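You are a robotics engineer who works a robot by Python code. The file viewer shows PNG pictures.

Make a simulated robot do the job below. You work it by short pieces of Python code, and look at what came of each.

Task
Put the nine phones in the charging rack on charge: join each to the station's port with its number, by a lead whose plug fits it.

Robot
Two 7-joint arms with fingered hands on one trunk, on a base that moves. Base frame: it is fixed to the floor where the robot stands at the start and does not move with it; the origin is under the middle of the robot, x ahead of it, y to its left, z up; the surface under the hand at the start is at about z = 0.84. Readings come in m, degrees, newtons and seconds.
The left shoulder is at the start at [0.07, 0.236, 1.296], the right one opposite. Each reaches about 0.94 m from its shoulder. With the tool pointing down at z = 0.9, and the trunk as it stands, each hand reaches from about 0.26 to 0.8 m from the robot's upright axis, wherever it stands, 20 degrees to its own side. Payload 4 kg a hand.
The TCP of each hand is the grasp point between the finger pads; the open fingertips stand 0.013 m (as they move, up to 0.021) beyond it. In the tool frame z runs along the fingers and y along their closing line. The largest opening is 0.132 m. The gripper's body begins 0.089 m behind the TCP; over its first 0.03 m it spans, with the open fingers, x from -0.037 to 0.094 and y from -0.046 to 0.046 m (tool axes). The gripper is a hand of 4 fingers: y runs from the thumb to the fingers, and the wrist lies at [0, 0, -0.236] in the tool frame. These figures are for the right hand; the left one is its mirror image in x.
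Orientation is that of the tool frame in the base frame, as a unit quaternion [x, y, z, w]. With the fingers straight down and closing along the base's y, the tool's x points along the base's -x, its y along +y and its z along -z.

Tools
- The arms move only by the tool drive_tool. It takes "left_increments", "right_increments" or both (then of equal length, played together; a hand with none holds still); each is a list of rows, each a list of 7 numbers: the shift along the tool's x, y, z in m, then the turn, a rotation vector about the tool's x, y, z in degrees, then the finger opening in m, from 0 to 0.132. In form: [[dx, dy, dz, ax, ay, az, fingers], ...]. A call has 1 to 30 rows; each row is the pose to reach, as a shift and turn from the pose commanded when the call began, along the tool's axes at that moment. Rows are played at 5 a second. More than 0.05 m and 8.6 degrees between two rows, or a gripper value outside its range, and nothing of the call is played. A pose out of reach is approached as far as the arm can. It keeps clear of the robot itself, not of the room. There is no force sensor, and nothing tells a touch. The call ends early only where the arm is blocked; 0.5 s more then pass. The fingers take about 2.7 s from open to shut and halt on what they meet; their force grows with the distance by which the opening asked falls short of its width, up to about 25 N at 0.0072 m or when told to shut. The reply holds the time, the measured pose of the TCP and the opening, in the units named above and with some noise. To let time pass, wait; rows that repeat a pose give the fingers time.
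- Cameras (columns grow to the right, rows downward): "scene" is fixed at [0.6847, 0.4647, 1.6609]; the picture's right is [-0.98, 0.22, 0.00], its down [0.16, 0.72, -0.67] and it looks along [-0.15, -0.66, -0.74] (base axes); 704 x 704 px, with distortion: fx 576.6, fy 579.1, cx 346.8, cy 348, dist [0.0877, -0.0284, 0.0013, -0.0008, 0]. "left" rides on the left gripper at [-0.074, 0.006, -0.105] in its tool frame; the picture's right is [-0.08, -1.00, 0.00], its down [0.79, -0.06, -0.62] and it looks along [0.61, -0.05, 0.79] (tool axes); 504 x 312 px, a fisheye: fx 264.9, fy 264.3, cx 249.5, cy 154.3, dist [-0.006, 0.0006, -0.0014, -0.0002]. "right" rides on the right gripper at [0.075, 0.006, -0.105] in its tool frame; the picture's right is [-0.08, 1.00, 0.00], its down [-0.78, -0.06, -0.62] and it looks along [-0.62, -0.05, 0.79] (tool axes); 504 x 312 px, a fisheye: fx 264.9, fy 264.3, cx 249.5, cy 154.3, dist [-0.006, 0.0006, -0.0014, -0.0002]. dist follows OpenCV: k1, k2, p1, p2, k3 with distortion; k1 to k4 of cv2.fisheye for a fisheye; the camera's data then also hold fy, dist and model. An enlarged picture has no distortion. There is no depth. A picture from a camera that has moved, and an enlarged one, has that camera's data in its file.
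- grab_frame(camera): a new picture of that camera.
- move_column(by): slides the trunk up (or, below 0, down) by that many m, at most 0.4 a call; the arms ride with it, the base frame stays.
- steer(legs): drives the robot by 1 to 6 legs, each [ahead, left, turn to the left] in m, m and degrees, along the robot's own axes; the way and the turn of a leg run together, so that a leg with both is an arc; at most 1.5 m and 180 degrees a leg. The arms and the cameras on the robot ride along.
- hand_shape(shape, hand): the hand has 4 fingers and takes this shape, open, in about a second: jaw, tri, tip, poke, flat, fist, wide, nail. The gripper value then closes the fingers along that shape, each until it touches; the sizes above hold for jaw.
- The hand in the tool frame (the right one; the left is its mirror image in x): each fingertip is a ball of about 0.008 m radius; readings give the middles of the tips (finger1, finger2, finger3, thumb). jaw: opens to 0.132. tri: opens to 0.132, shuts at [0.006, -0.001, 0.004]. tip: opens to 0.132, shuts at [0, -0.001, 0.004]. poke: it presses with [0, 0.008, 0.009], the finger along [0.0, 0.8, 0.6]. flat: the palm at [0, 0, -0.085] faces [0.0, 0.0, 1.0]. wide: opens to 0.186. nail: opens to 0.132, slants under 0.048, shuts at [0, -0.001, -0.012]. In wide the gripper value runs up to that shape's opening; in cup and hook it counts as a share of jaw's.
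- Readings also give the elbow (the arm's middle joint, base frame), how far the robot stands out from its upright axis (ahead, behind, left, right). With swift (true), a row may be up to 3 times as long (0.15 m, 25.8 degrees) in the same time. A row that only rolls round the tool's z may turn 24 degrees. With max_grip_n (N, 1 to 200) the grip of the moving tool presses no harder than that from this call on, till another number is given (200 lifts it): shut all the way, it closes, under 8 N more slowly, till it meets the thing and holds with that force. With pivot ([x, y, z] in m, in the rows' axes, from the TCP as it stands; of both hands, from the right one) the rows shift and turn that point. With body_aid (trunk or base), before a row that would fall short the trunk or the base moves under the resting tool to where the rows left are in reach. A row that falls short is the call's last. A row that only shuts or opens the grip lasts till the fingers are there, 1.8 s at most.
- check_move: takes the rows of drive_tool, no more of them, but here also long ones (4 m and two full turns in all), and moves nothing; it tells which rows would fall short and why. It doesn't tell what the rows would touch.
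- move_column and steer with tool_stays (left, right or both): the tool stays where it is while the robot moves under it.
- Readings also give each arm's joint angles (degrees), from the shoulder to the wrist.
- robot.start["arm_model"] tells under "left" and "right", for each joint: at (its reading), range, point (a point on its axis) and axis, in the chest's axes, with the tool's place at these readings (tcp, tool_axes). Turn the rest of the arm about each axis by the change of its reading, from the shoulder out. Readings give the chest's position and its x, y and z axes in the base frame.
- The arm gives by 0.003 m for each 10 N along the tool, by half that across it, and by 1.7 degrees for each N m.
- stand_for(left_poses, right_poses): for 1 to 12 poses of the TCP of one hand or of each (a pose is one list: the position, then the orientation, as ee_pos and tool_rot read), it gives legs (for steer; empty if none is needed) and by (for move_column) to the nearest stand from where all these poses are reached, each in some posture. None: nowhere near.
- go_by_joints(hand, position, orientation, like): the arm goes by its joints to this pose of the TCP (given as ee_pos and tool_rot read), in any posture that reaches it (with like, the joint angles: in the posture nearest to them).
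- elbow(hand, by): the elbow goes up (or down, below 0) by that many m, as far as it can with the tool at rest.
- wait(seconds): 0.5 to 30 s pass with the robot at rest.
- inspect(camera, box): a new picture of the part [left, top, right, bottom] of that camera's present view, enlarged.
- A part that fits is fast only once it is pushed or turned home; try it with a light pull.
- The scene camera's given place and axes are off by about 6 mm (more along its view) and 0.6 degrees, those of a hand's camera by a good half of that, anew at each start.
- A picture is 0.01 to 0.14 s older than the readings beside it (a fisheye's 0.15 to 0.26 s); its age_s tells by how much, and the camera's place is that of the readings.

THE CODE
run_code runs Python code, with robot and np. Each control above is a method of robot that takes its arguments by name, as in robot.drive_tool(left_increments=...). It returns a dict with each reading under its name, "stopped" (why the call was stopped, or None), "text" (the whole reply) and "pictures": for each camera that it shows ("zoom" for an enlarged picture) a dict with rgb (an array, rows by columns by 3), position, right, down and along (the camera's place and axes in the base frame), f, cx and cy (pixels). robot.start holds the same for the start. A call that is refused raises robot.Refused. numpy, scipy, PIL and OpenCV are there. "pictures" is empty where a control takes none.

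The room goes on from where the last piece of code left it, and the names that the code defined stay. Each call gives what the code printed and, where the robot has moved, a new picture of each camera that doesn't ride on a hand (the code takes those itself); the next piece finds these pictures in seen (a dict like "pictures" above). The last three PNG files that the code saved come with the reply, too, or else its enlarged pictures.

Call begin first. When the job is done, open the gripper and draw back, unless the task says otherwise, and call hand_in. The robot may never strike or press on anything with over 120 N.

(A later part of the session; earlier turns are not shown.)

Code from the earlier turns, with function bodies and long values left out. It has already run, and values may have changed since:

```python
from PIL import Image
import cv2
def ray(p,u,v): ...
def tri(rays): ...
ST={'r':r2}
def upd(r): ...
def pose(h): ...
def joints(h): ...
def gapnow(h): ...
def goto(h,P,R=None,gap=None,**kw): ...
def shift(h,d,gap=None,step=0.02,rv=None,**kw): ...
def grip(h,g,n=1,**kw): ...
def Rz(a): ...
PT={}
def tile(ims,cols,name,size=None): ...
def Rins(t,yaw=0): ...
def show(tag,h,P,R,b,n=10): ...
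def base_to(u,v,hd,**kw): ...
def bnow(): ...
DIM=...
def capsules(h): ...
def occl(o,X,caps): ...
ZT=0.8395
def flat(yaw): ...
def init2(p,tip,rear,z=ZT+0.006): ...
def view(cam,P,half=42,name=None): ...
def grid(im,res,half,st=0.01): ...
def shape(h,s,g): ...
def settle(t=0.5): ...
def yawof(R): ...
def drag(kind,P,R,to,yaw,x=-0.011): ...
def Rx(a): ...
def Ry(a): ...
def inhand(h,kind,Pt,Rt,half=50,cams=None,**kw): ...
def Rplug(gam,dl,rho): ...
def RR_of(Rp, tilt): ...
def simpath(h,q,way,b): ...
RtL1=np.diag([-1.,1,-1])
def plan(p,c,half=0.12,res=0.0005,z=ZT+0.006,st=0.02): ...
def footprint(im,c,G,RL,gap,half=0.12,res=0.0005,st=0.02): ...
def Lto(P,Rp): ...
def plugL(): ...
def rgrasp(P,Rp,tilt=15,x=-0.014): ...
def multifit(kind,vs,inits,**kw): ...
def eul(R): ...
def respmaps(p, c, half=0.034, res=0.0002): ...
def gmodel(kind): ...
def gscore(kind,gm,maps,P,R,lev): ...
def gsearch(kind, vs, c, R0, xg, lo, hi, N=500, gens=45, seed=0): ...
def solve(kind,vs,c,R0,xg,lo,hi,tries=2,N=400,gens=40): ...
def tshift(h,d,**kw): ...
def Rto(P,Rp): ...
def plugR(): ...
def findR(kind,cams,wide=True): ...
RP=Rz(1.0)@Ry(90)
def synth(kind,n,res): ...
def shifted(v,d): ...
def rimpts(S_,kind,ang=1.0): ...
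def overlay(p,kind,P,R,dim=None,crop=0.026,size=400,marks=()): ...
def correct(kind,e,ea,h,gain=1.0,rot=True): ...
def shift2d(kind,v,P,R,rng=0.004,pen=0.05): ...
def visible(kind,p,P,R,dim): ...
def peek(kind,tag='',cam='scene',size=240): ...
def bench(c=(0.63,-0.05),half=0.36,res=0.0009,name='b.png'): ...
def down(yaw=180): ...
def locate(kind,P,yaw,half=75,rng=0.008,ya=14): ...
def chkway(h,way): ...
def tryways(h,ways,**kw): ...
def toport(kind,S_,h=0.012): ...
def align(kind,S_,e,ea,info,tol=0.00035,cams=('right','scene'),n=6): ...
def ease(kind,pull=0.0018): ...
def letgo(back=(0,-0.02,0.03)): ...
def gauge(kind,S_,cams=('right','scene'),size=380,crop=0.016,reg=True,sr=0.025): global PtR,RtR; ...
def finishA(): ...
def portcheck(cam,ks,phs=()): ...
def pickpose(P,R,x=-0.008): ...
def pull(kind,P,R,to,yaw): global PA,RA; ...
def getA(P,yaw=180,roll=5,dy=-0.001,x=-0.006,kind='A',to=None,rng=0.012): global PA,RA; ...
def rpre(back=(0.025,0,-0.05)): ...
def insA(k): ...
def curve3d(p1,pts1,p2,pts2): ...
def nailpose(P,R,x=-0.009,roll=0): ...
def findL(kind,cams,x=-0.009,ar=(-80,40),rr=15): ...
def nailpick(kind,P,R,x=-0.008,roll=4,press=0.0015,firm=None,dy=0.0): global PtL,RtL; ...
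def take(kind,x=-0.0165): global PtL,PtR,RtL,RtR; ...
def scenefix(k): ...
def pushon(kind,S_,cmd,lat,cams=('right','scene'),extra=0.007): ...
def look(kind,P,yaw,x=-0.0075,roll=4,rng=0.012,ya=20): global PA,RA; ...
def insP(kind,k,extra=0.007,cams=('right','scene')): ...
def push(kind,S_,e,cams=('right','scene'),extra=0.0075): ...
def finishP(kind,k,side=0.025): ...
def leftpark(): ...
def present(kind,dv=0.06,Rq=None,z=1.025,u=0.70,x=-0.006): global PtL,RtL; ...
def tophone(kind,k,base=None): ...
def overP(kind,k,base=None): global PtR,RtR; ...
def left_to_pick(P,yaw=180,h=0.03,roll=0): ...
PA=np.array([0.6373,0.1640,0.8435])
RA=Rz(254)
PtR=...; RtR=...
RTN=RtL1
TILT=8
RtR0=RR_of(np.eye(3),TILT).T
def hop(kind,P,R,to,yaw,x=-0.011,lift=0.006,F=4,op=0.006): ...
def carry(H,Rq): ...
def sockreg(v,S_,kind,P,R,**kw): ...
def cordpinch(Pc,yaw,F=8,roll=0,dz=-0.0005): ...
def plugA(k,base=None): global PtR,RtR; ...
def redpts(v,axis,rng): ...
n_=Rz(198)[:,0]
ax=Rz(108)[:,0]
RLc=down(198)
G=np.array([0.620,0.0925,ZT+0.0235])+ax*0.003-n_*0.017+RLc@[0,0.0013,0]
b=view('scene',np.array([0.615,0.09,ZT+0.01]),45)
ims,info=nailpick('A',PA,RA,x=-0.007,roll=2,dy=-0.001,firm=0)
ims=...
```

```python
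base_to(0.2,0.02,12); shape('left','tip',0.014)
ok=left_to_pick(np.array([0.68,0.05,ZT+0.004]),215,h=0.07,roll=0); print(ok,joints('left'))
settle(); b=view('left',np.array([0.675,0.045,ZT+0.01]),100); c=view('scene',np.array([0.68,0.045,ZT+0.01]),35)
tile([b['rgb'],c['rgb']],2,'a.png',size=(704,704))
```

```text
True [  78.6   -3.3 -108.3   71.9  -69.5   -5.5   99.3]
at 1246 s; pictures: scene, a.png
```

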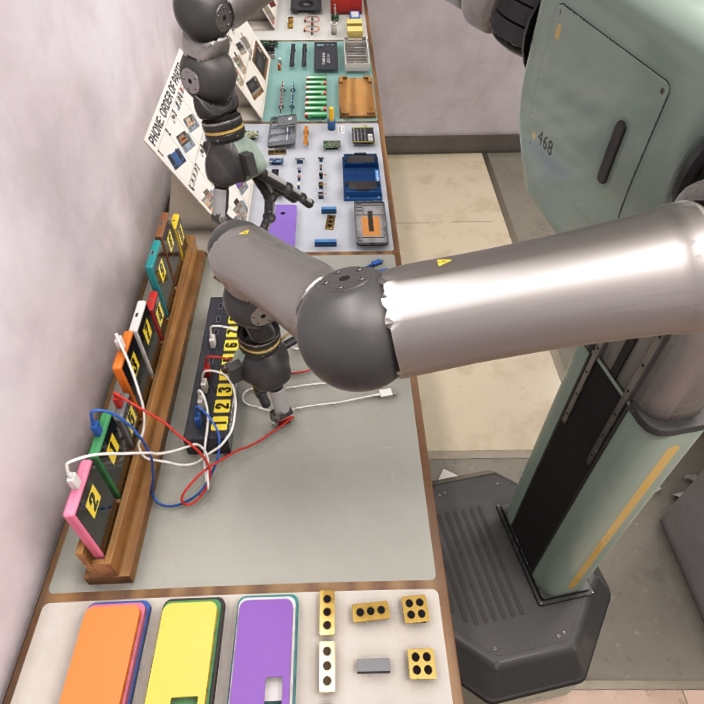

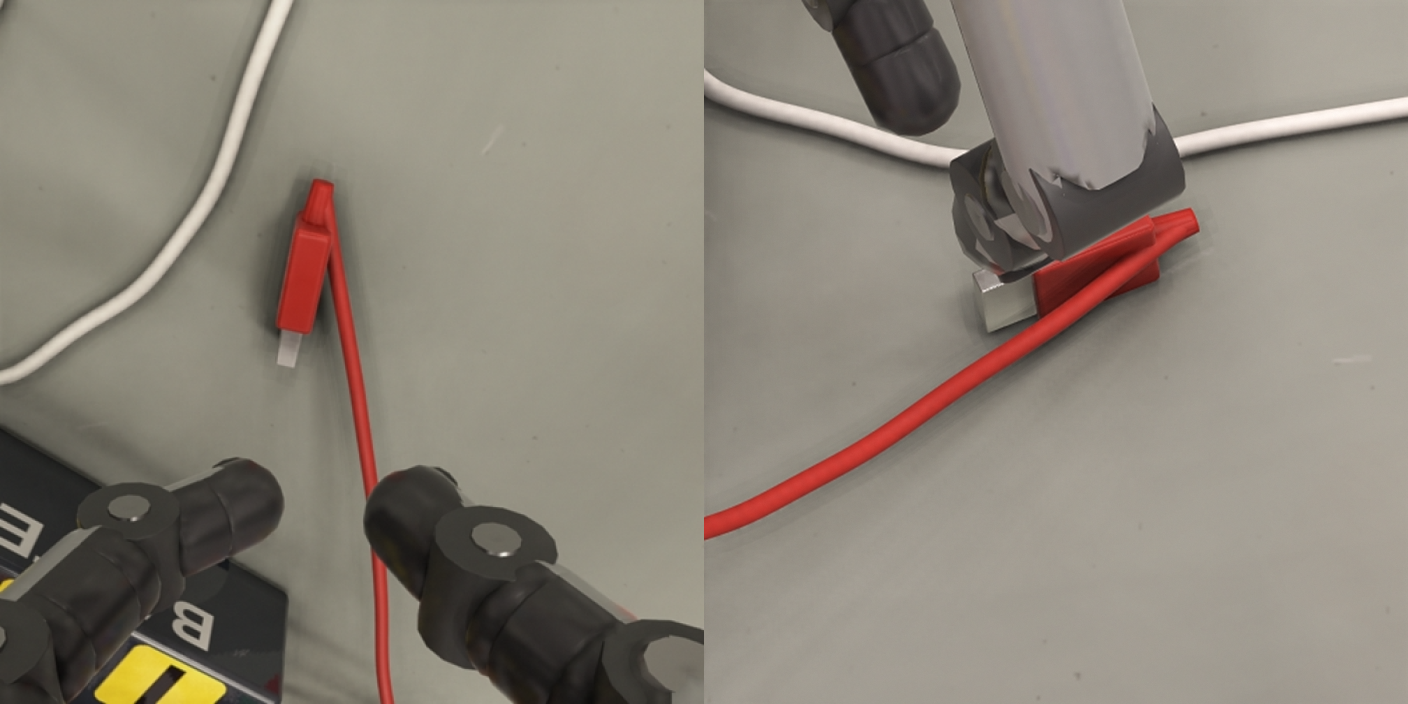

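```python
p1=[(376,295),(330,328),(280,365),(230,398),(180,432),(100,485),(20,530)]
p2=redpts(b,0,range(245,330,6))+redpts(b,0,range(400,503,10)); p2=[(240,190)]+p2
X=curve3d(c,p1,b,p2); print(X)
J=tri([ray(c,490,222),ray(b,231,133)]); print(J)
print(tryways('left',[[([0.66,0.07,0.96],down(215)),([0.66,0.07,0.96],down(125)),([0.68,0.06,0.95],down(40))]],step=0.03,astep=7.5)); print(joints('left'))
```

```text
[[0.6743 0.0474 0.8548 0.    ]
 [0.6811 0.0558 0.8574 0.    ]
 [0.6886 0.0641 0.859  0.    ]
 [0.6959 0.0724 0.8618 0.0001]
 [0.7032 0.0797 0.8629 0.    ]
 [0.7147 0.0916 0.8658 0.    ]
 [0.7258 0.1027 0.8701 0.    ]]
(array([0.6568, 0.027 , 0.8468]), [8.084972486810416e-06, 8.08497248698894e-06])
True
[  97.2   -6.5 -126.4   84.2  -53.3   10.8  -60.1]
at 1252 s; pictures: scene
```

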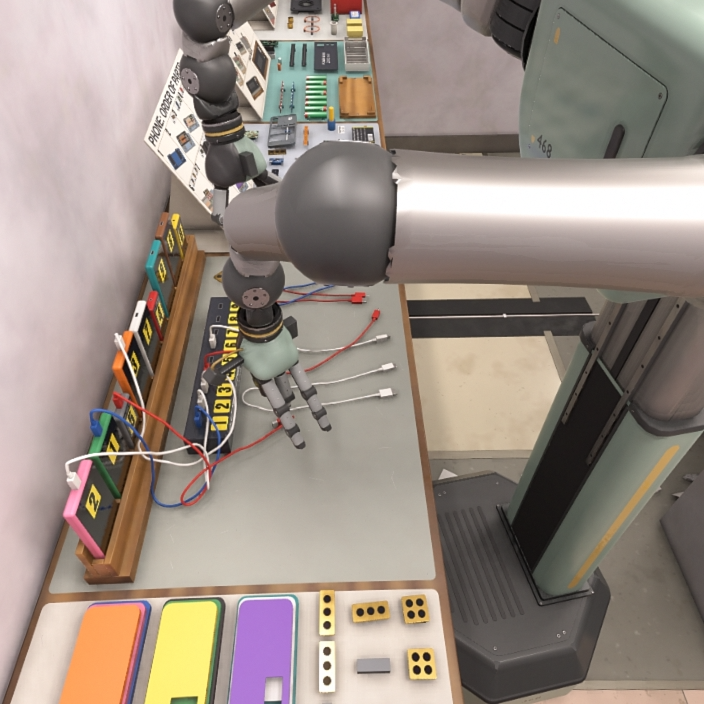

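```python
RLc=down(47); G=np.array([0.691,0.067,0.8635])+RLc@[0,0.0013,0]
goto('left',G+[0,0,0.03],RLc); settle(); shift('left',G-pose('left')[0],step=0.008)
a0=view('left',np.array([0.691,0.067,0.86]),70)
grip('left',0.0,2,max_grip_n=8); print(gapnow('left'))
shift('left',[0,0,0.07],step=0.008); a=view('scene',np.array([0.67,0.045,ZT+0.04]),45)
shift('left',[-0.025,0.08,0],step=0.008); b=view('scene',np.array([0.645,0.125,ZT+0.04]),45); c=view('right',np.array([0.645,0.125,ZT+0.04]),45)
tile([x['rgb'] for x in (a0,a,b,c) if x is not None],4,'a.png',size=(400,400))
```

```text
0.0001
at 1261 s; pictures: scene, a.png
```

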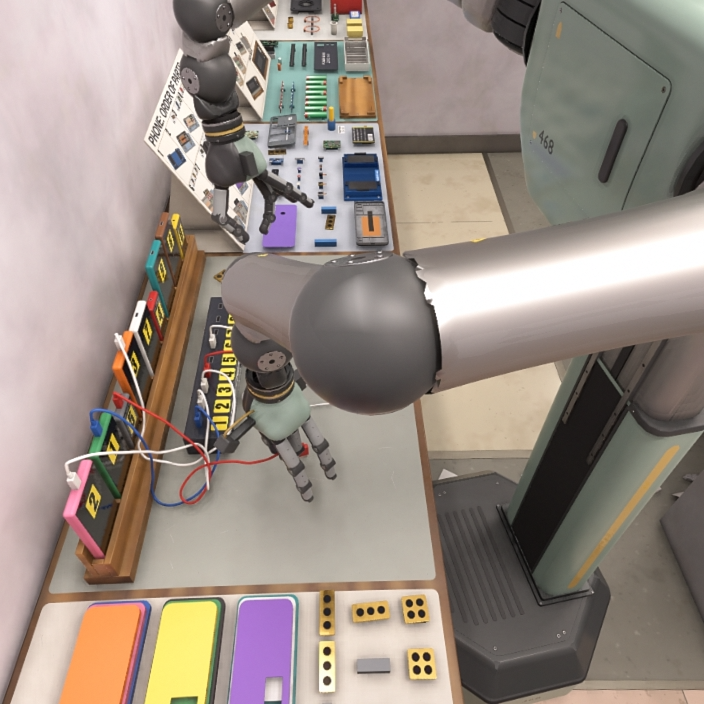

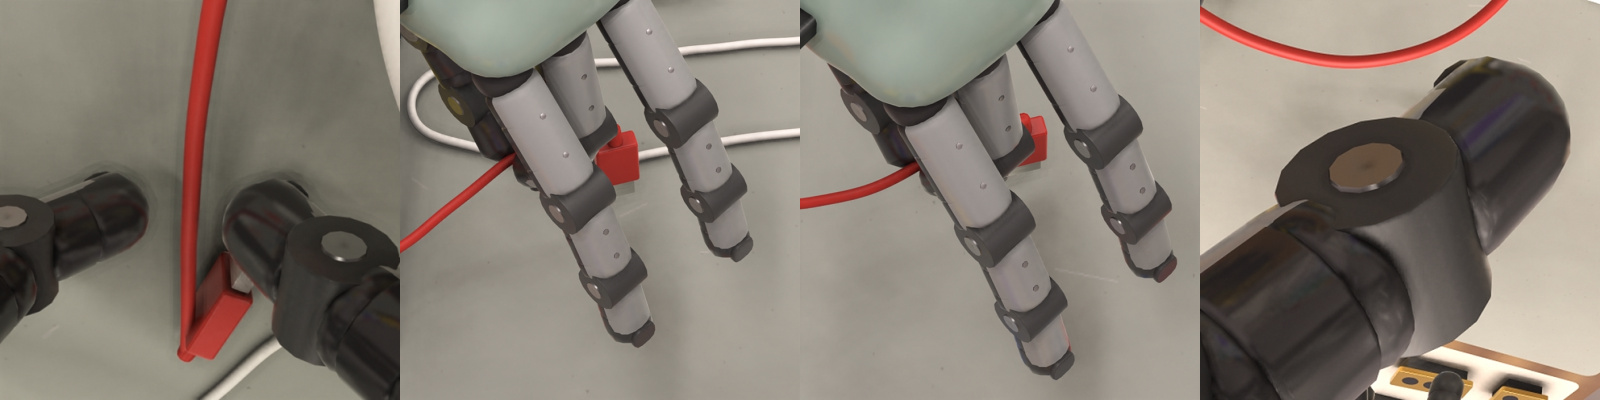

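```python
Ph=pose('left')[0]; a=view('left',Ph+[-0.025,-0.025,-0.04],80); a2=view('scene',Ph+[-0.025,-0.025,-0.04],45)
shift('left',[0,0,-0.025],step=0.006); b=view('left',Ph+[-0.025,-0.025,-0.07],80)
shift('left',[0.006,-0.03,-0.02],step=0.005); shift('left',[0.003,-0.012,-0.025],step=0.005)
c=view('left',Ph+[-0.025,-0.05,-0.09],100)
tile([x['rgb'] for x in (a,a2,b,c) if x is not None],4,'a.png',size=(400,400))
```

```text
at 1266 s; pictures: scene, a.png
```

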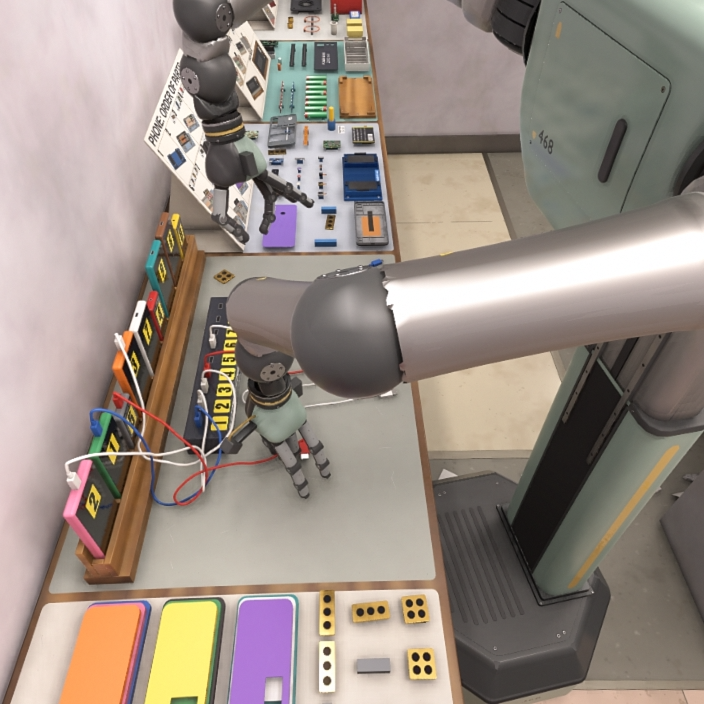

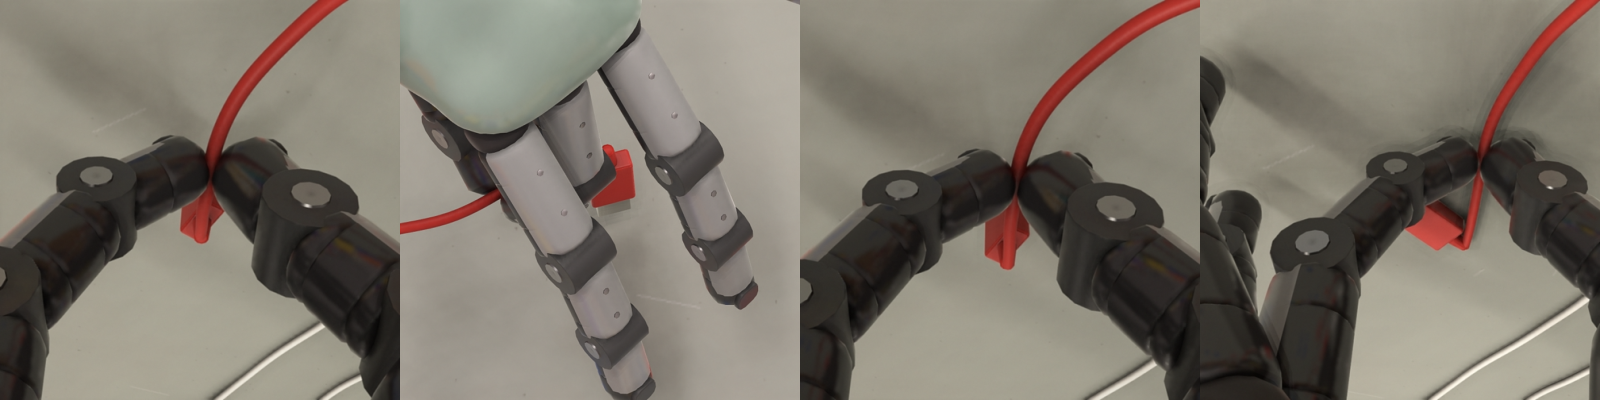

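```python
shift('left',[0.014,-0.006,0.0],step=0.005); shift('left',[-0.004,0,0],step=0.004); grip('left',0.018,2); shift('left',[0,0,0.04],step=0.012)
shape('left','nail',0.024); goto('left',np.array([0.63,0.09,0.905]),down(110))
info=look('A',[0.628,0.093,ZT+0.004],110,x=-0.0065,roll=3,rng=0.018,ya=35); print(info and info['inl'])
```

```text
loc [0.6391 0.0883 0.8433] 103.4 22.4 160 0.94
[  78.3    4.4 -111.8   85.3  -65.9   -6.8   -1. ]
0.94
at 1278 s; pictures: scene, a.png
```

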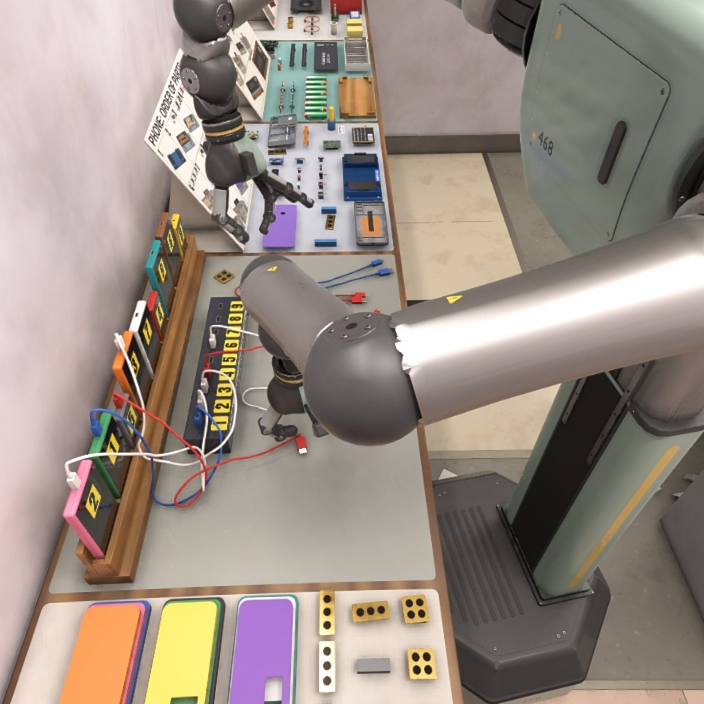

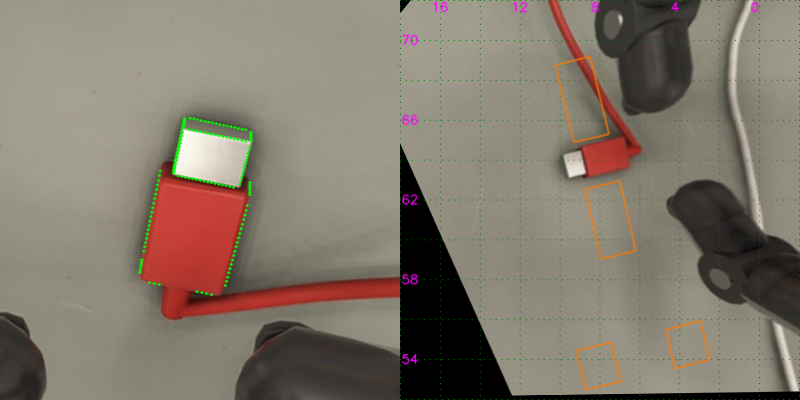

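```python
def tippick(kind,P,R,x=-0.007,roll=5.5,F=5,z=0.0128):
    shape('left','tip',DIM[kind][1]+0.007)
    RL=Rz(yawof(R))@RTN.T@Rx(-roll); c=P+R@np.array([x,0,0]); G=c-RL@np.array([0,-0.001,0.0035]); G[2]=ZT+z
    goto('left',G+[0,0,0.016],RL); settle()
    v=view('left',P+R@[-0.008,0,0],60); o=shift2d(kind,v,P,R,0.003,0.1); a=P-v['position']; o=o-a*o[2]/a[2]
    e=pose('left')[0]-G-o-[0,0,0.016]
    shift('left',np.array([0,0,-0.010])-e*[1,1,0.5],step=0.008); e=pose('left')[0]-G-[0,0,0.006]
    shift('left',np.array([0,0,-0.006-0.4*e[2]]),step=0.004); print('down',pose('left')[0]-G,np.array(ST['r']['left_fingertips'])[[1,3]].tolist())
    grip('left',0.0,2,max_grip_n=F); g=gapnow('left'); print('shut',pose('left')[0]-G,np.array(ST['r']['left_fingertips'])[[1,3]].tolist())
    shift('left',[0,0,0.012],step=0.004); print('gaps',g,gapnow('left'),np.array(ST['r']['left_fingertips'])[[1,3]].tolist())
tippick('A',PA,RA)
PtL,RtL,ims,info=findL('A',['left'],-0.007,ar=(-25,25))
for i in range(3):
    upd(robot.wait(seconds=4)); print(gapnow('left'))
PtL,RtL,im2,info=findL('A',['left','scene'],-0.007,ar=(-25,25))
tile(ims+im2,3,'a.png')
```

```text
down [0.0005 0.0019 0.0026] [[0.0006, 0.0186, 0.0051], [-0.0006, -0.0209, 0.0025]]
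shut [0.0016 0.0006 0.0027] [[-0.0002, 0.0108, 0.005], [0.0, -0.0166, 0.0039]]
gaps 0.0117 0.0081 [[-0.0002, 0.009, 0.0049], [-0.0006, -0.0138, 0.0027]]
in left [-9.5 -2.3  4.4] [-11.   -3.9  -3.2] score 9.2 120 0.66 gap 0.008
0.008
0.008
0.008
in left [-11.3  -1.6   3.8] [-8.4  2.3 -8.7] score 11.5 232 0.7 gap 0.008
at 1301 s; pictures: scene, a.png
```

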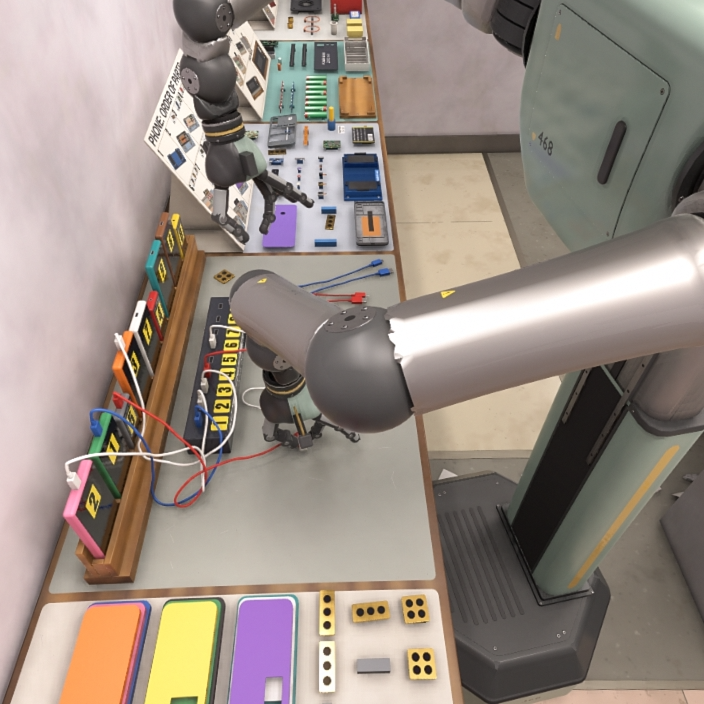

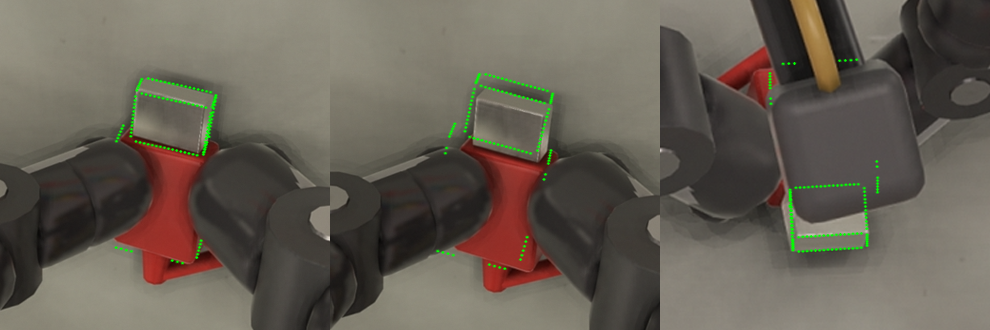

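```python
shift('left',[0,0,-0.008],step=0.004); grip('left',0.026,2); shift('left',[0,0,0.035],step=0.012)
info=look('A',PA,103,x=-0.007,roll=2,rng=0.012,ya=25); print(info and info['inl'])
```

```text
loc [0.6396 0.0879 0.8433] 101.5 20.0 140 0.98
[  78.8    2.5 -112.7   82.9  -65.5   -6.1   -8.3]
0.98
at 1310 s; pictures: scene, a.png
```

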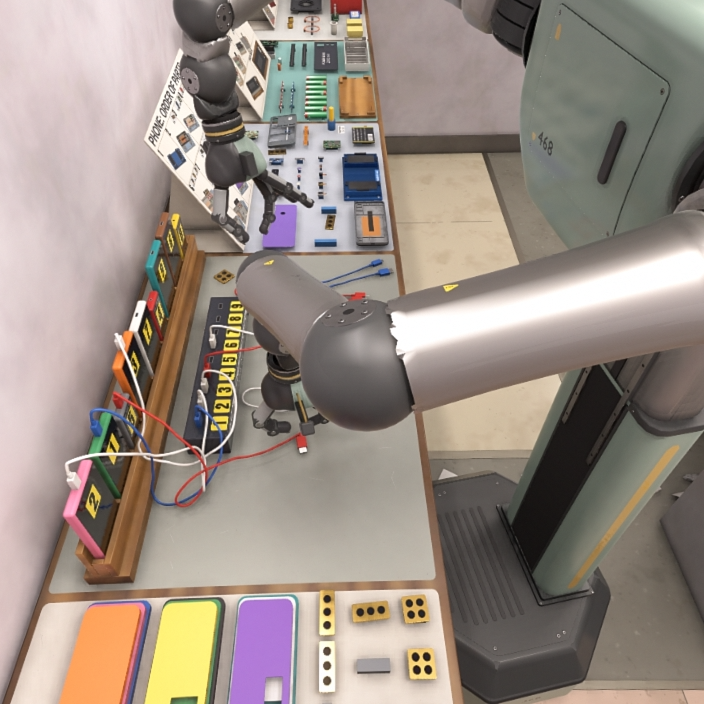

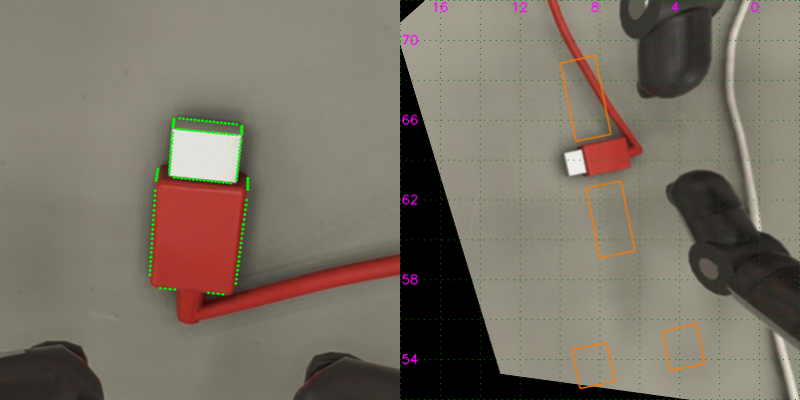

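```python
print(RP.round(2),RtR0.round(2),RtL1.round(2))
shape('left','tip',0.014)
print(tryways('left',[[([0.66,0.085,0.95],down(70)),([0.695,0.09,0.94],down(32))]],step=0.03,astep=7.5)); print(joints('left'))
settle(); b=view('left',np.array([0.70,0.095,ZT+0.02]),130); c=view('scene',np.array([0.70,0.095,ZT+0.02]),50)
tile([b['rgb'],c['rgb']],2,'a.png',size=(704,704))
```

```text
[[ 0.   -0.02  1.  ]
 [ 0.    1.    0.02]
 [-1.    0.    0.  ]] [[ 0.14 -0.99  0.  ]
 [ 0.    0.   -1.  ]
 [ 0.99  0.14  0.  ]] [[-1.  0.  0.]
 [ 0.  1.  0.]
 [ 0.  0. -1.]]
True
[  92.3   -2.1 -122.9   80.9  -57.7    7.1  -75.7]
at 1317 s; pictures: scene, a.png
```

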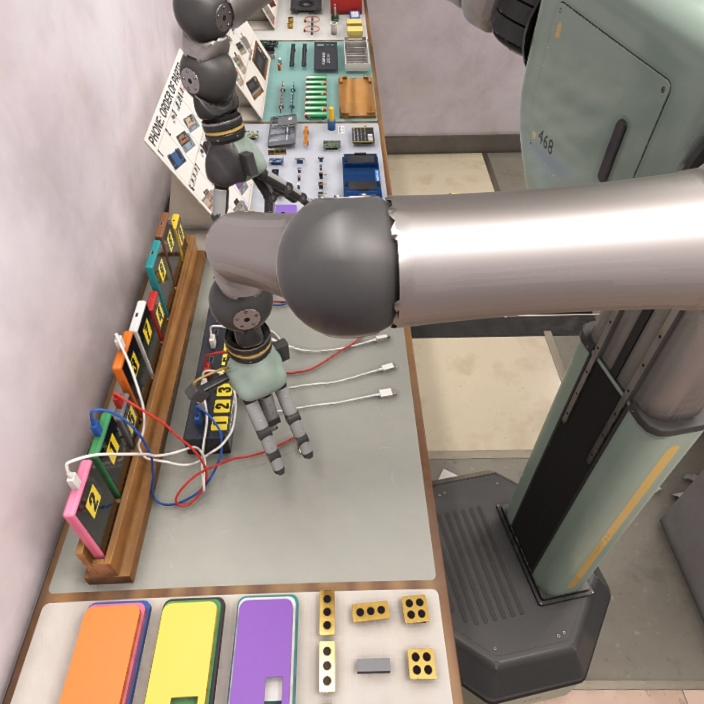

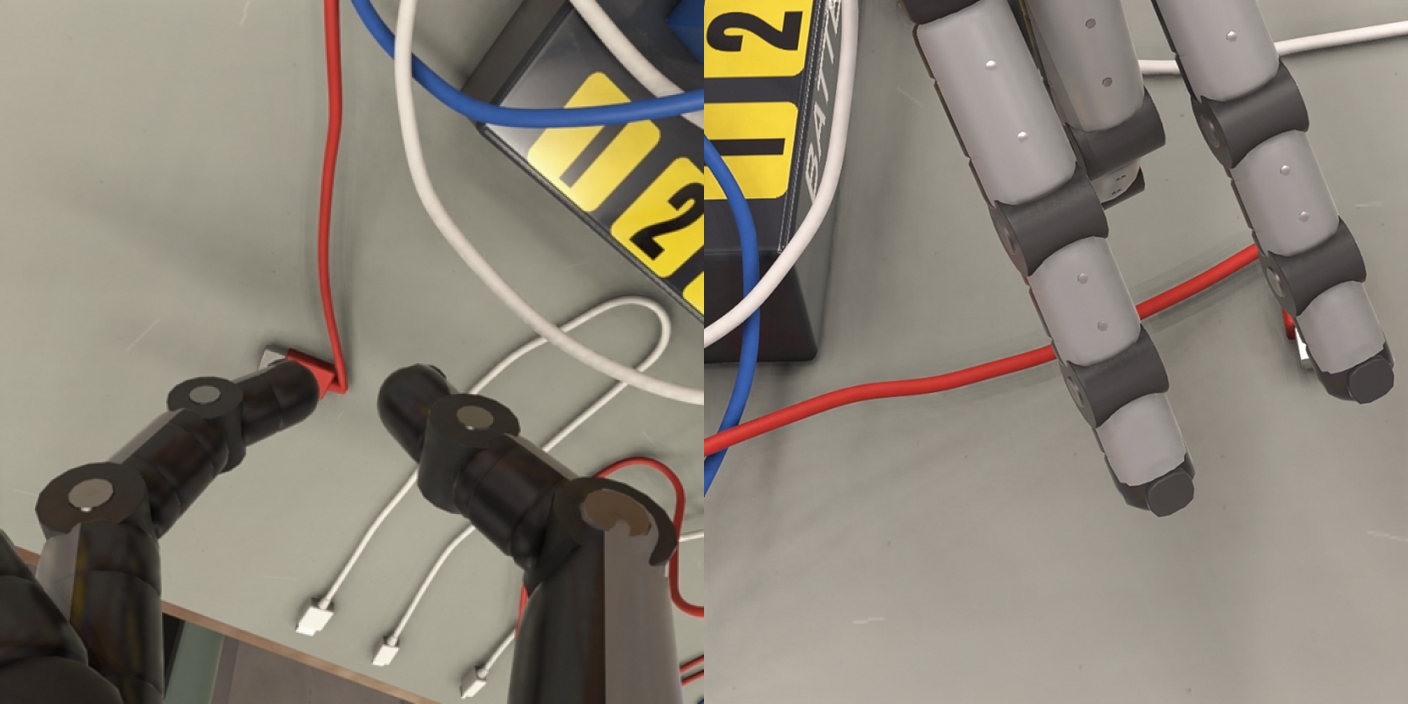

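```python
p1=[(530,262),(480,288),(445,305),(340,353),(280,370),(220,383),(160,390),(100,408)]
p2=np.array([(342,380),(333,330),(325,280),(324,240),(326,200),(333,120),(333,20)])*504/704
X=curve3d(c,p1,b,p2); print(X, np.linalg.norm(X[:,:3]-[0.6456,0.0585,0.8435],axis=1))
def handcaps(h,P,R,gap=0.0):
    s=1 if h=='right' else -1; out=[]
    for tip,sg in((np.array([0,0.008+gap/2,0.005]),1),(np.array([0,-0.010-gap/2,0.003]),-1)):
        d=np.array([0,0.017,-0.0125]) if sg>0 else np.array([0,-0.013,-0.016]); j=tip+d; k=j+np.array([0,sg*0.017,-0.025])
        out+=[(tip,j,0.009),(j,k,0.012),(k,np.array([0,sg*0.03,-0.09]),0.013)]
    for x in(-0.023,0.023): out.append((np.array([x,0.102,-0.012]),np.array([x,0.035,-0.09]),0.012))
    out+=[(np.array([0,-0.008,-0.115]),np.array([0,0.008,-0.115]),0.042),(np.array([0,0,-0.12]),np.array([0,0,-0.24]),0.04),(np.array([s*0.078,0.006,-0.108]),np.array([s*0.04,0,-0.15]),0.02)]
    return [(P+R@a,P+R@b,r) for a,b,r in out]
def clear(A,B):
    t=np.linspace(0,1,14)[:,None]; best=(9,)
    for i,(a,b,r) in enumerate(A):
        for j,(c,d,q) in enumerate(B):
            m=np.linalg.norm((a+(b-a)*t)[:,None]-(c+(d-c)*t)[None],axis=2).min()-r-q
            if m<best[0]: best=(round(m,4),i,j)
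    return best
def dpitch(yaw,beta): return Rz(yaw)@Ry(beta)@RtL1.T
for yaw in (45,70):
  for beta in (25,40):
    PL=np.array([0.68,0.10,0.955]); RLd=dpitch(yaw,beta); Pp=PL-Rz(yaw)[:,0]*0.052+[0,0,-0.05]
    for ry in (-25,0,20):
        RRt=Rins(8,ry); print(yaw,beta,ry,clear(handcaps('left',PL,RLd),handcaps('right',Pp,RRt,0.028)),end=' | ')
    print(RLd[:,2].round(2)); show('L','left',PL,RLd,bnow(),n=5)
for ry in (-45,-25,0,20): show('R%d'%ry,'right',np.array([0.655,0.05,0.905]),Rins(8,ry),bnow(),n=5)
```

```text
[[0.6598 0.0723 0.8483 0.0001]
 [0.6706 0.0819 0.8524 0.0001]
 [0.6781 0.0884 0.8551 0.0001]
 [0.7002 0.1054 0.8619 0.    ]
 [0.7125 0.1127 0.8668 0.0001]
 [0.7248 0.1194 0.872  0.0002]
 [0.7364 0.1258 0.8797 0.0001]
 [0.7478 0.1334 0.885  0.0001]] [0.0204 0.0353 0.0457 0.0743 0.0892 0.1039 0.1186 0.1333]
45 25 -25 (np.float64(0.0295), 4, 5) | 45 25 0 (np.float64(0.0095), 4, 5) | 45 25 20 (np.float64(-0.0046), 3, 5) | [-0.3  -0.3  -0.91]
L [(27, [88, 6, -119, 71, -57, 32, -78], np.float64(1.38))]
45 40 -25 (np.float64(0.0319), 4, 5) | 45 40 0 (np.float64(0.0115), 4, 5) | 45 40 20 (np.float64(-0.0043), 3, 5) | [-0.45 -0.45 -0.77]
L [(22, [84, 2, -125, 55, -55, 54, -86], np.float64(1.35))]
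70 25 -25 (np.float64(0.0158), 7, 6) | 70 25 0 (np.float64(0.0295), 4, 5) | 70 25 20 (np.float64(0.0135), 4, 5) | [-0.14 -0.4  -0.91]
L [(33, [84, 17, -112, 83, -51, 18, -53], np.float64(1.36))]
70 40 -25 (np.float64(0.0202), 7, 6) | 70 40 0 (np.float64(0.0319), 4, 5) | 70 40 20 (np.float64(0.0156), 4, 5) | [-0.22 -0.6  -0.77]
L [(37, [79, 21, -109, 76, -47, 32, -61], np.float64(1.33))]
R-45 [(26, [81, 22, -115, 104, -58, -20, 45], np.float64(1.34))]
R-25 [(27, [81, 24, -114, 103, -57, -17, 22], np.float64(1.34))]
R0 [(28, [81, 25, -114, 101, -56, -13, -5], np.float64(1.34))]
R20 [(28, [82, 24, -114, 99, -56, -8, -25], np.float64(1.34))]
at 1317 s; pictures: none, as the robot has not moved
```

```python
RLc=down(35); G=np.array([0.6985,0.1041,0.8650])+RLc@[0,0.0013,0]
goto('left',G+[0,0,0.03],RLc); settle(); shift('left',G-pose('left')[0],step=0.008)
a0=view('left',np.array([0.6985,0.104,0.86]),70)
grip('left',0.0,2,max_grip_n=10); print(gapnow('left'))
shift('left',[0,0,0.10],step=0.008); a=view('scene',np.array([0.66,0.07,ZT+0.06]),50); a1=view('left',np.array([0.66,0.07,ZT+0.06]),90)
tryways('left',[[([0.69,0.105,0.975],dpitch(70,30))]],step=0.01,astep=3)
upd(robot.wait(seconds=2))
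Pg=np.array([0.67,0.05,0.92]); vs=[view(k,Pg,h) for k,h in (('left',90),('scene',50),('right',70))]
tile([x['rgb'] for x in [a0,a,a1]+vs if x is not None],3,'a.png',size=(450,450))
```

```text
0.0
at 1330 s; pictures: scene, a.png
```

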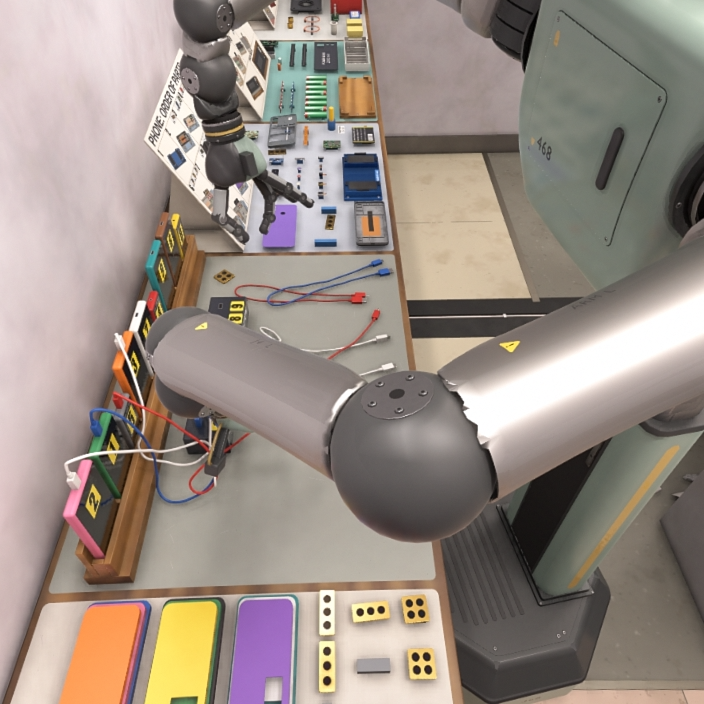

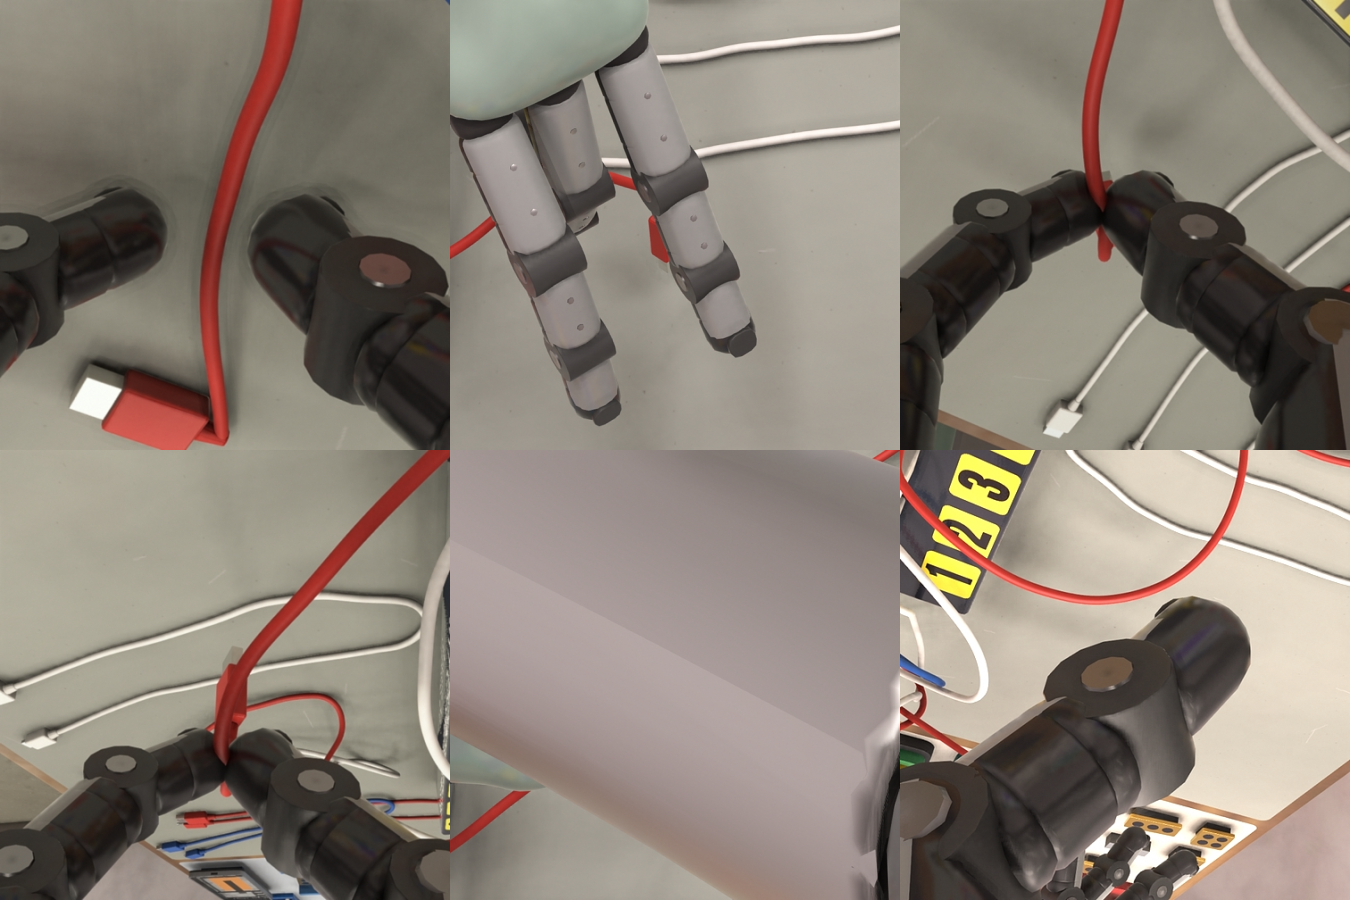

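```python
grip('right',0.03)
print(pose('right')[0],pose('left')[0])
Pr=np.array([0.655,-0.005,0.995]); RRt=Rins(10,-18)
print(clear(handcaps('left',*pose('left')),handcaps('right',Pr,RRt,0.03)))
print(tryways('right',[[([0.68,-0.09,1.06],Rins(12,0)),(Pr,RRt)]],step=0.025,astep=6)); settle()
Pg=np.array([0.67,0.05,0.925]); vs=[view(k,Pg,h) for k,h in (('left',70),('right',90))]
tile([x['rgb'] for x in vs],2,'a.png')
```

```text
[ 0.7185 -0.1807  1.0783] [0.69   0.1047 0.9754]
(np.float64(0.0617), 7, 6)
True
at 1335 s; pictures: scene, a.png
```

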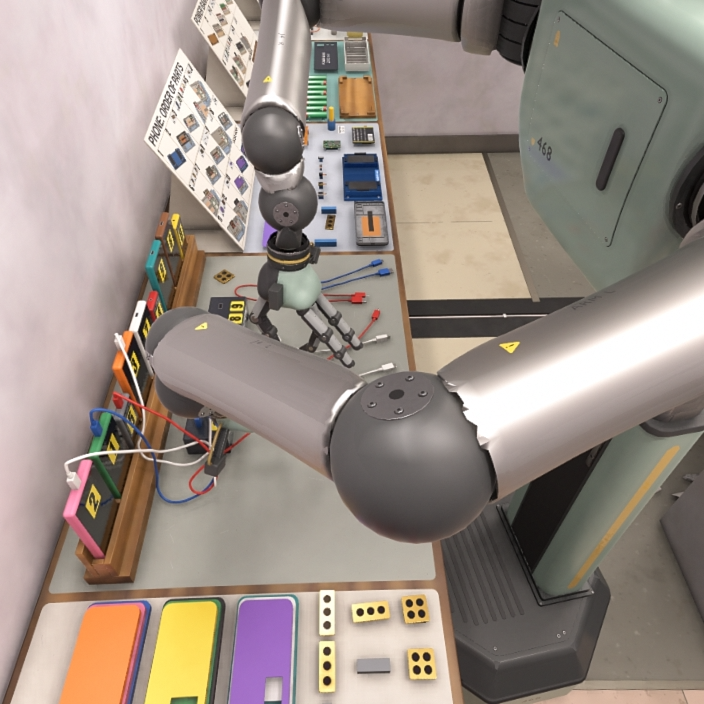

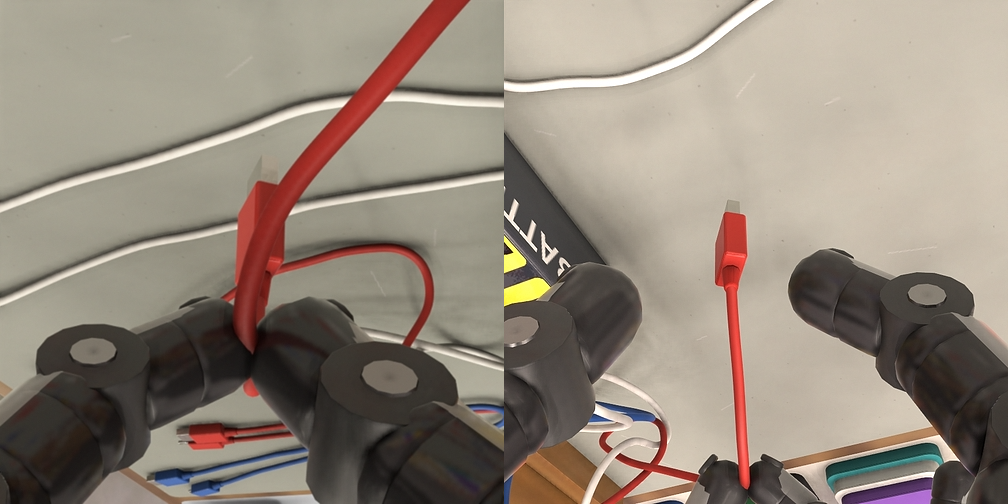

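```python
Tp,ms=tri([ray(vs[0],263,163),ray(vs[1],229,205)]); print(Tp,ms)
def findD(kind,c,R0,cams=('left','right'),rng=0.006,ar=35):
    vs=[view(k,c,45) for k in cams]; ST['vs']=vs
    P,R,info=solve(kind,vs,c,R0,-0.011,[-rng,-rng,-rng,-ar,-10,-10],[rng,rng,rng,ar,10,10])
    ims=[overlay(v,kind,P+o,R,size=400) for v,o in zip(vs,info['off'])]; P=P+info['off'][cams.index('right')]
    print('dangle',P,'axis',R[:,0].round(2),'normal yaw',np.degrees(np.arctan2(R[1,2],R[0,2])).round(1),info['s'].round(1),info['inl'],(info['off']*1000).round(1).tolist()); return P,R,ims,info
PD,RD,ims,info=findD('A',Tp+[0,0,0.02],Rz(-18)@RP); tile(ims,2,'a.png')
G,RRt=rgrasp(PD,RD,TILT,-0.0165); print(G,clear(handcaps('left',*pose('left')),handcaps('right',G,RRt,0.026)))
```

```text
[0.6717 0.0462 0.8898] [0.0009428762827642927, 0.0009428762827642764]
dangle [0.6727 0.0476 0.9015] axis [ 0.    0.01 -1.  ] normal yaw -34.6 29.9 0.87 [[-0.0, -0.3, 0.0], [-0.2, 0.3, -0.2]]
[0.6715 0.0475 0.9224] (np.float64(0.0205), 1, 6)
at 1335 s; pictures: a.png
```

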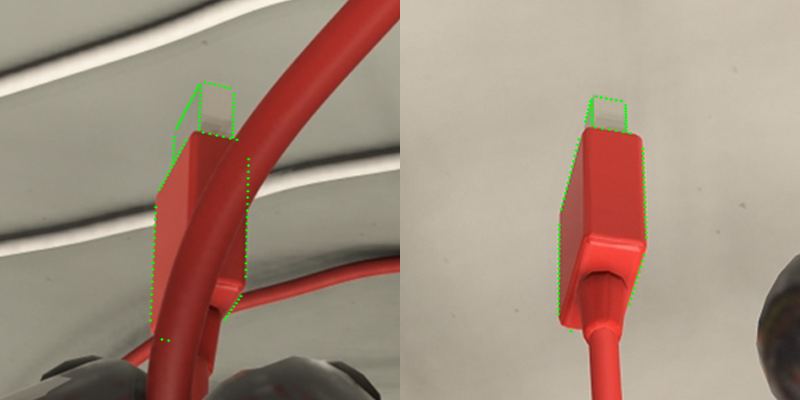

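```python
def takeD(kind,P,Rp,x=-0.0165):
    global PtR,RtR
    ST['took']=False; G,RRt=rgrasp(P,Rp,TILT,x); grip('right',0.026)
    if not tryways('right',[[(G+RRt@[0.015,0,-0.025],RRt),(G,RRt)]],step=0.012): return []
    settle(); vr=view('right',P+Rp@[-0.008,0,0],60); o=shift2d(kind,vr,P,Rp,0.004,0.1)
    Ph,Rh=pose('right'); err=(P+o+Rp@[x,0,0])-(Ph+Rh@[0,-0.0015,0.0045]); print('take err',(Rh.T@err*1000).round(1))
    im=overlay(vr,kind,P+o,Rp,size=330)
    if np.linalg.norm(err)>0.006: return [im]
    if np.linalg.norm(err)>0.0007: shift('right',err)
    grip('right',0.0,2,max_grip_n=10); g=gapnow('right')
    if not 0.0012<g<0.008: print('bad gap',g); return [im]
    grip('right',0.0,2,max_grip_n=25 if kind=='A' else 20); print('right gap',g,gapnow('right'))
    RtR=RtR0; PtR=np.array([0,-0.002,0.004])+RtR0@[-x,0,0]
    PtR,RtR,ims,info=findR(kind,['right','left']); ST['took']=info['inl']>0.6
    return [im]+ims
ims=takeD('A',PD,RD); print(ST['took']); tile(ims,3,'a.png')
```

```text
take err [-0.7 -1.2 -0.7]
right gap 0.0043 0.0043
in right [ 1.3 -0.8 23.2] [-0.3 -4.8  1.7] score 15.4 152 0.84 [[-0.1, 0.7, 0.0], [-0.4, 0.0, 0.2]]
True
at 1342 s; pictures: scene, a.png
```

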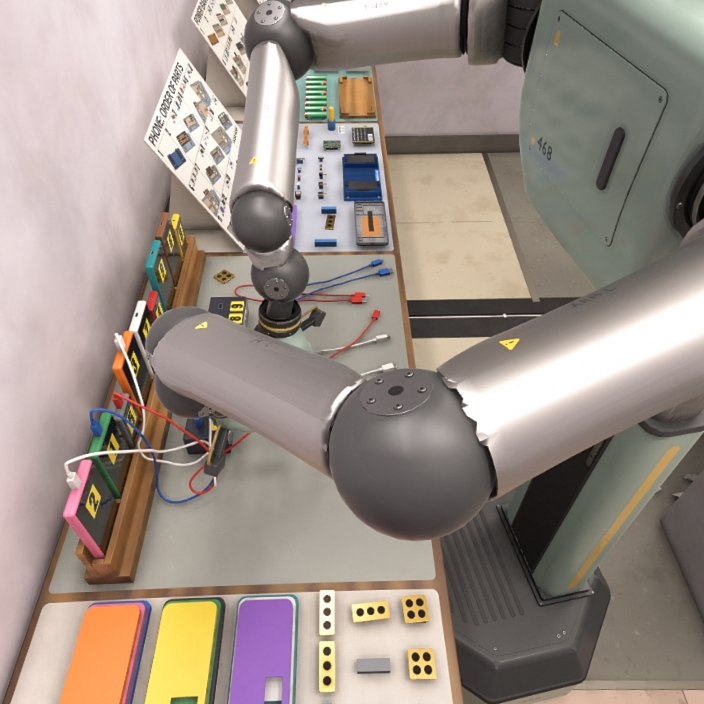

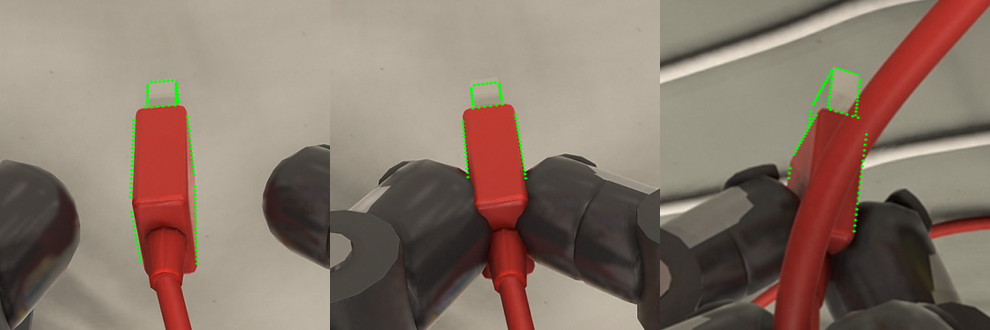

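```python
grip('right',0.02,2); shift('right',[0,0,-0.0035]); upd(robot.wait(seconds=1))
grip('right',0.0,2,max_grip_n=10); g=gapnow('right'); grip('right',0.0,2,max_grip_n=25); print(g,gapnow('right'))
RtR=RtR0; PtR=np.array([0,-0.001,0.0035])+RtR0@[0.0165,0,0]
PtR,RtR,ims,info=findR('A',['right','left']); tile(ims,2,'a.png')
```

```text
0.0052 0.0052
in right [ 0.3 -2.2 19. ] [-0.5 -4.9  1.3] score 16.6 154 0.79 [[0.2, 0.1, -0.1], [-0.0, -0.3, 0.2]]
at 1349 s; pictures: scene, a.png
```

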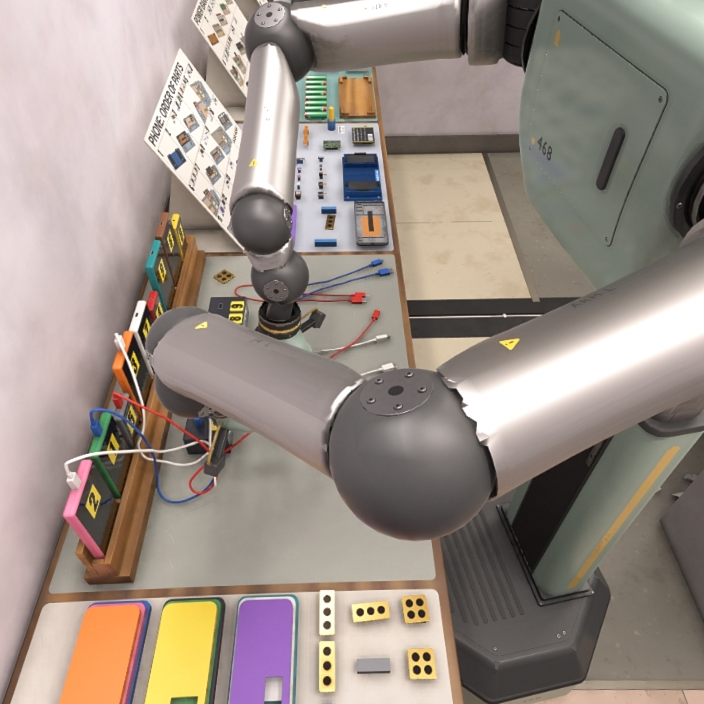

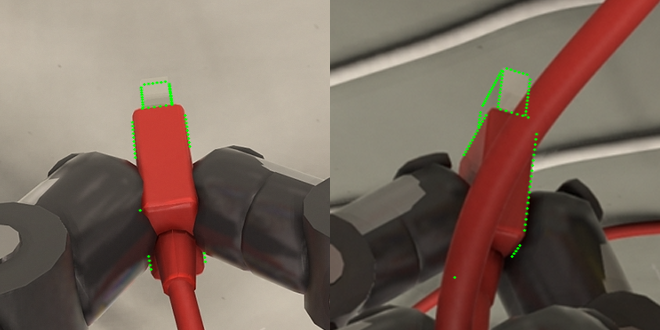

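```python
grip('left',0.025,2); tshift('left',[0,0,-0.06],step=0.02)
print(tryways('left',[[([0.64,0.30,1.08],down(90)),([0.60,0.42,1.10],down(110))]],step=0.035))
P,Rp=plugR(); S_=PT[5]
print(tryways('right',[[Rto(P+[0.01,0,0.05],Rp),Rto([0.73,0.0,0.965],Rz(-12)@RP),Rto(S_+[-0.015,0.0,0.075],RP),Rto(S_+[0,0,0.045],RP)]],step=0.015,astep=4))
PtR,RtR,im,info=findR('A',['right','scene'],wide=False); print(joints('right'))
c=view('scene',np.array([0.80,0.04,0.92]),90)
tile([cv2.resize(i,(500,500)) for i in im+[c['rgb']]],3,'a.png')
```

```text
True
True
in right [ 2.1 -2.4 21.3] [ 0.2 -5.8 -2.4] score 22.2 141 0.79 [[-0.1, -0.3, -0.1], [-0.1, 0.4, -0.4]]
[  88.7   33.5 -113.9   78.5  -62.6   11.5  -31.5]
at 1359 s; pictures: scene, a.png
```

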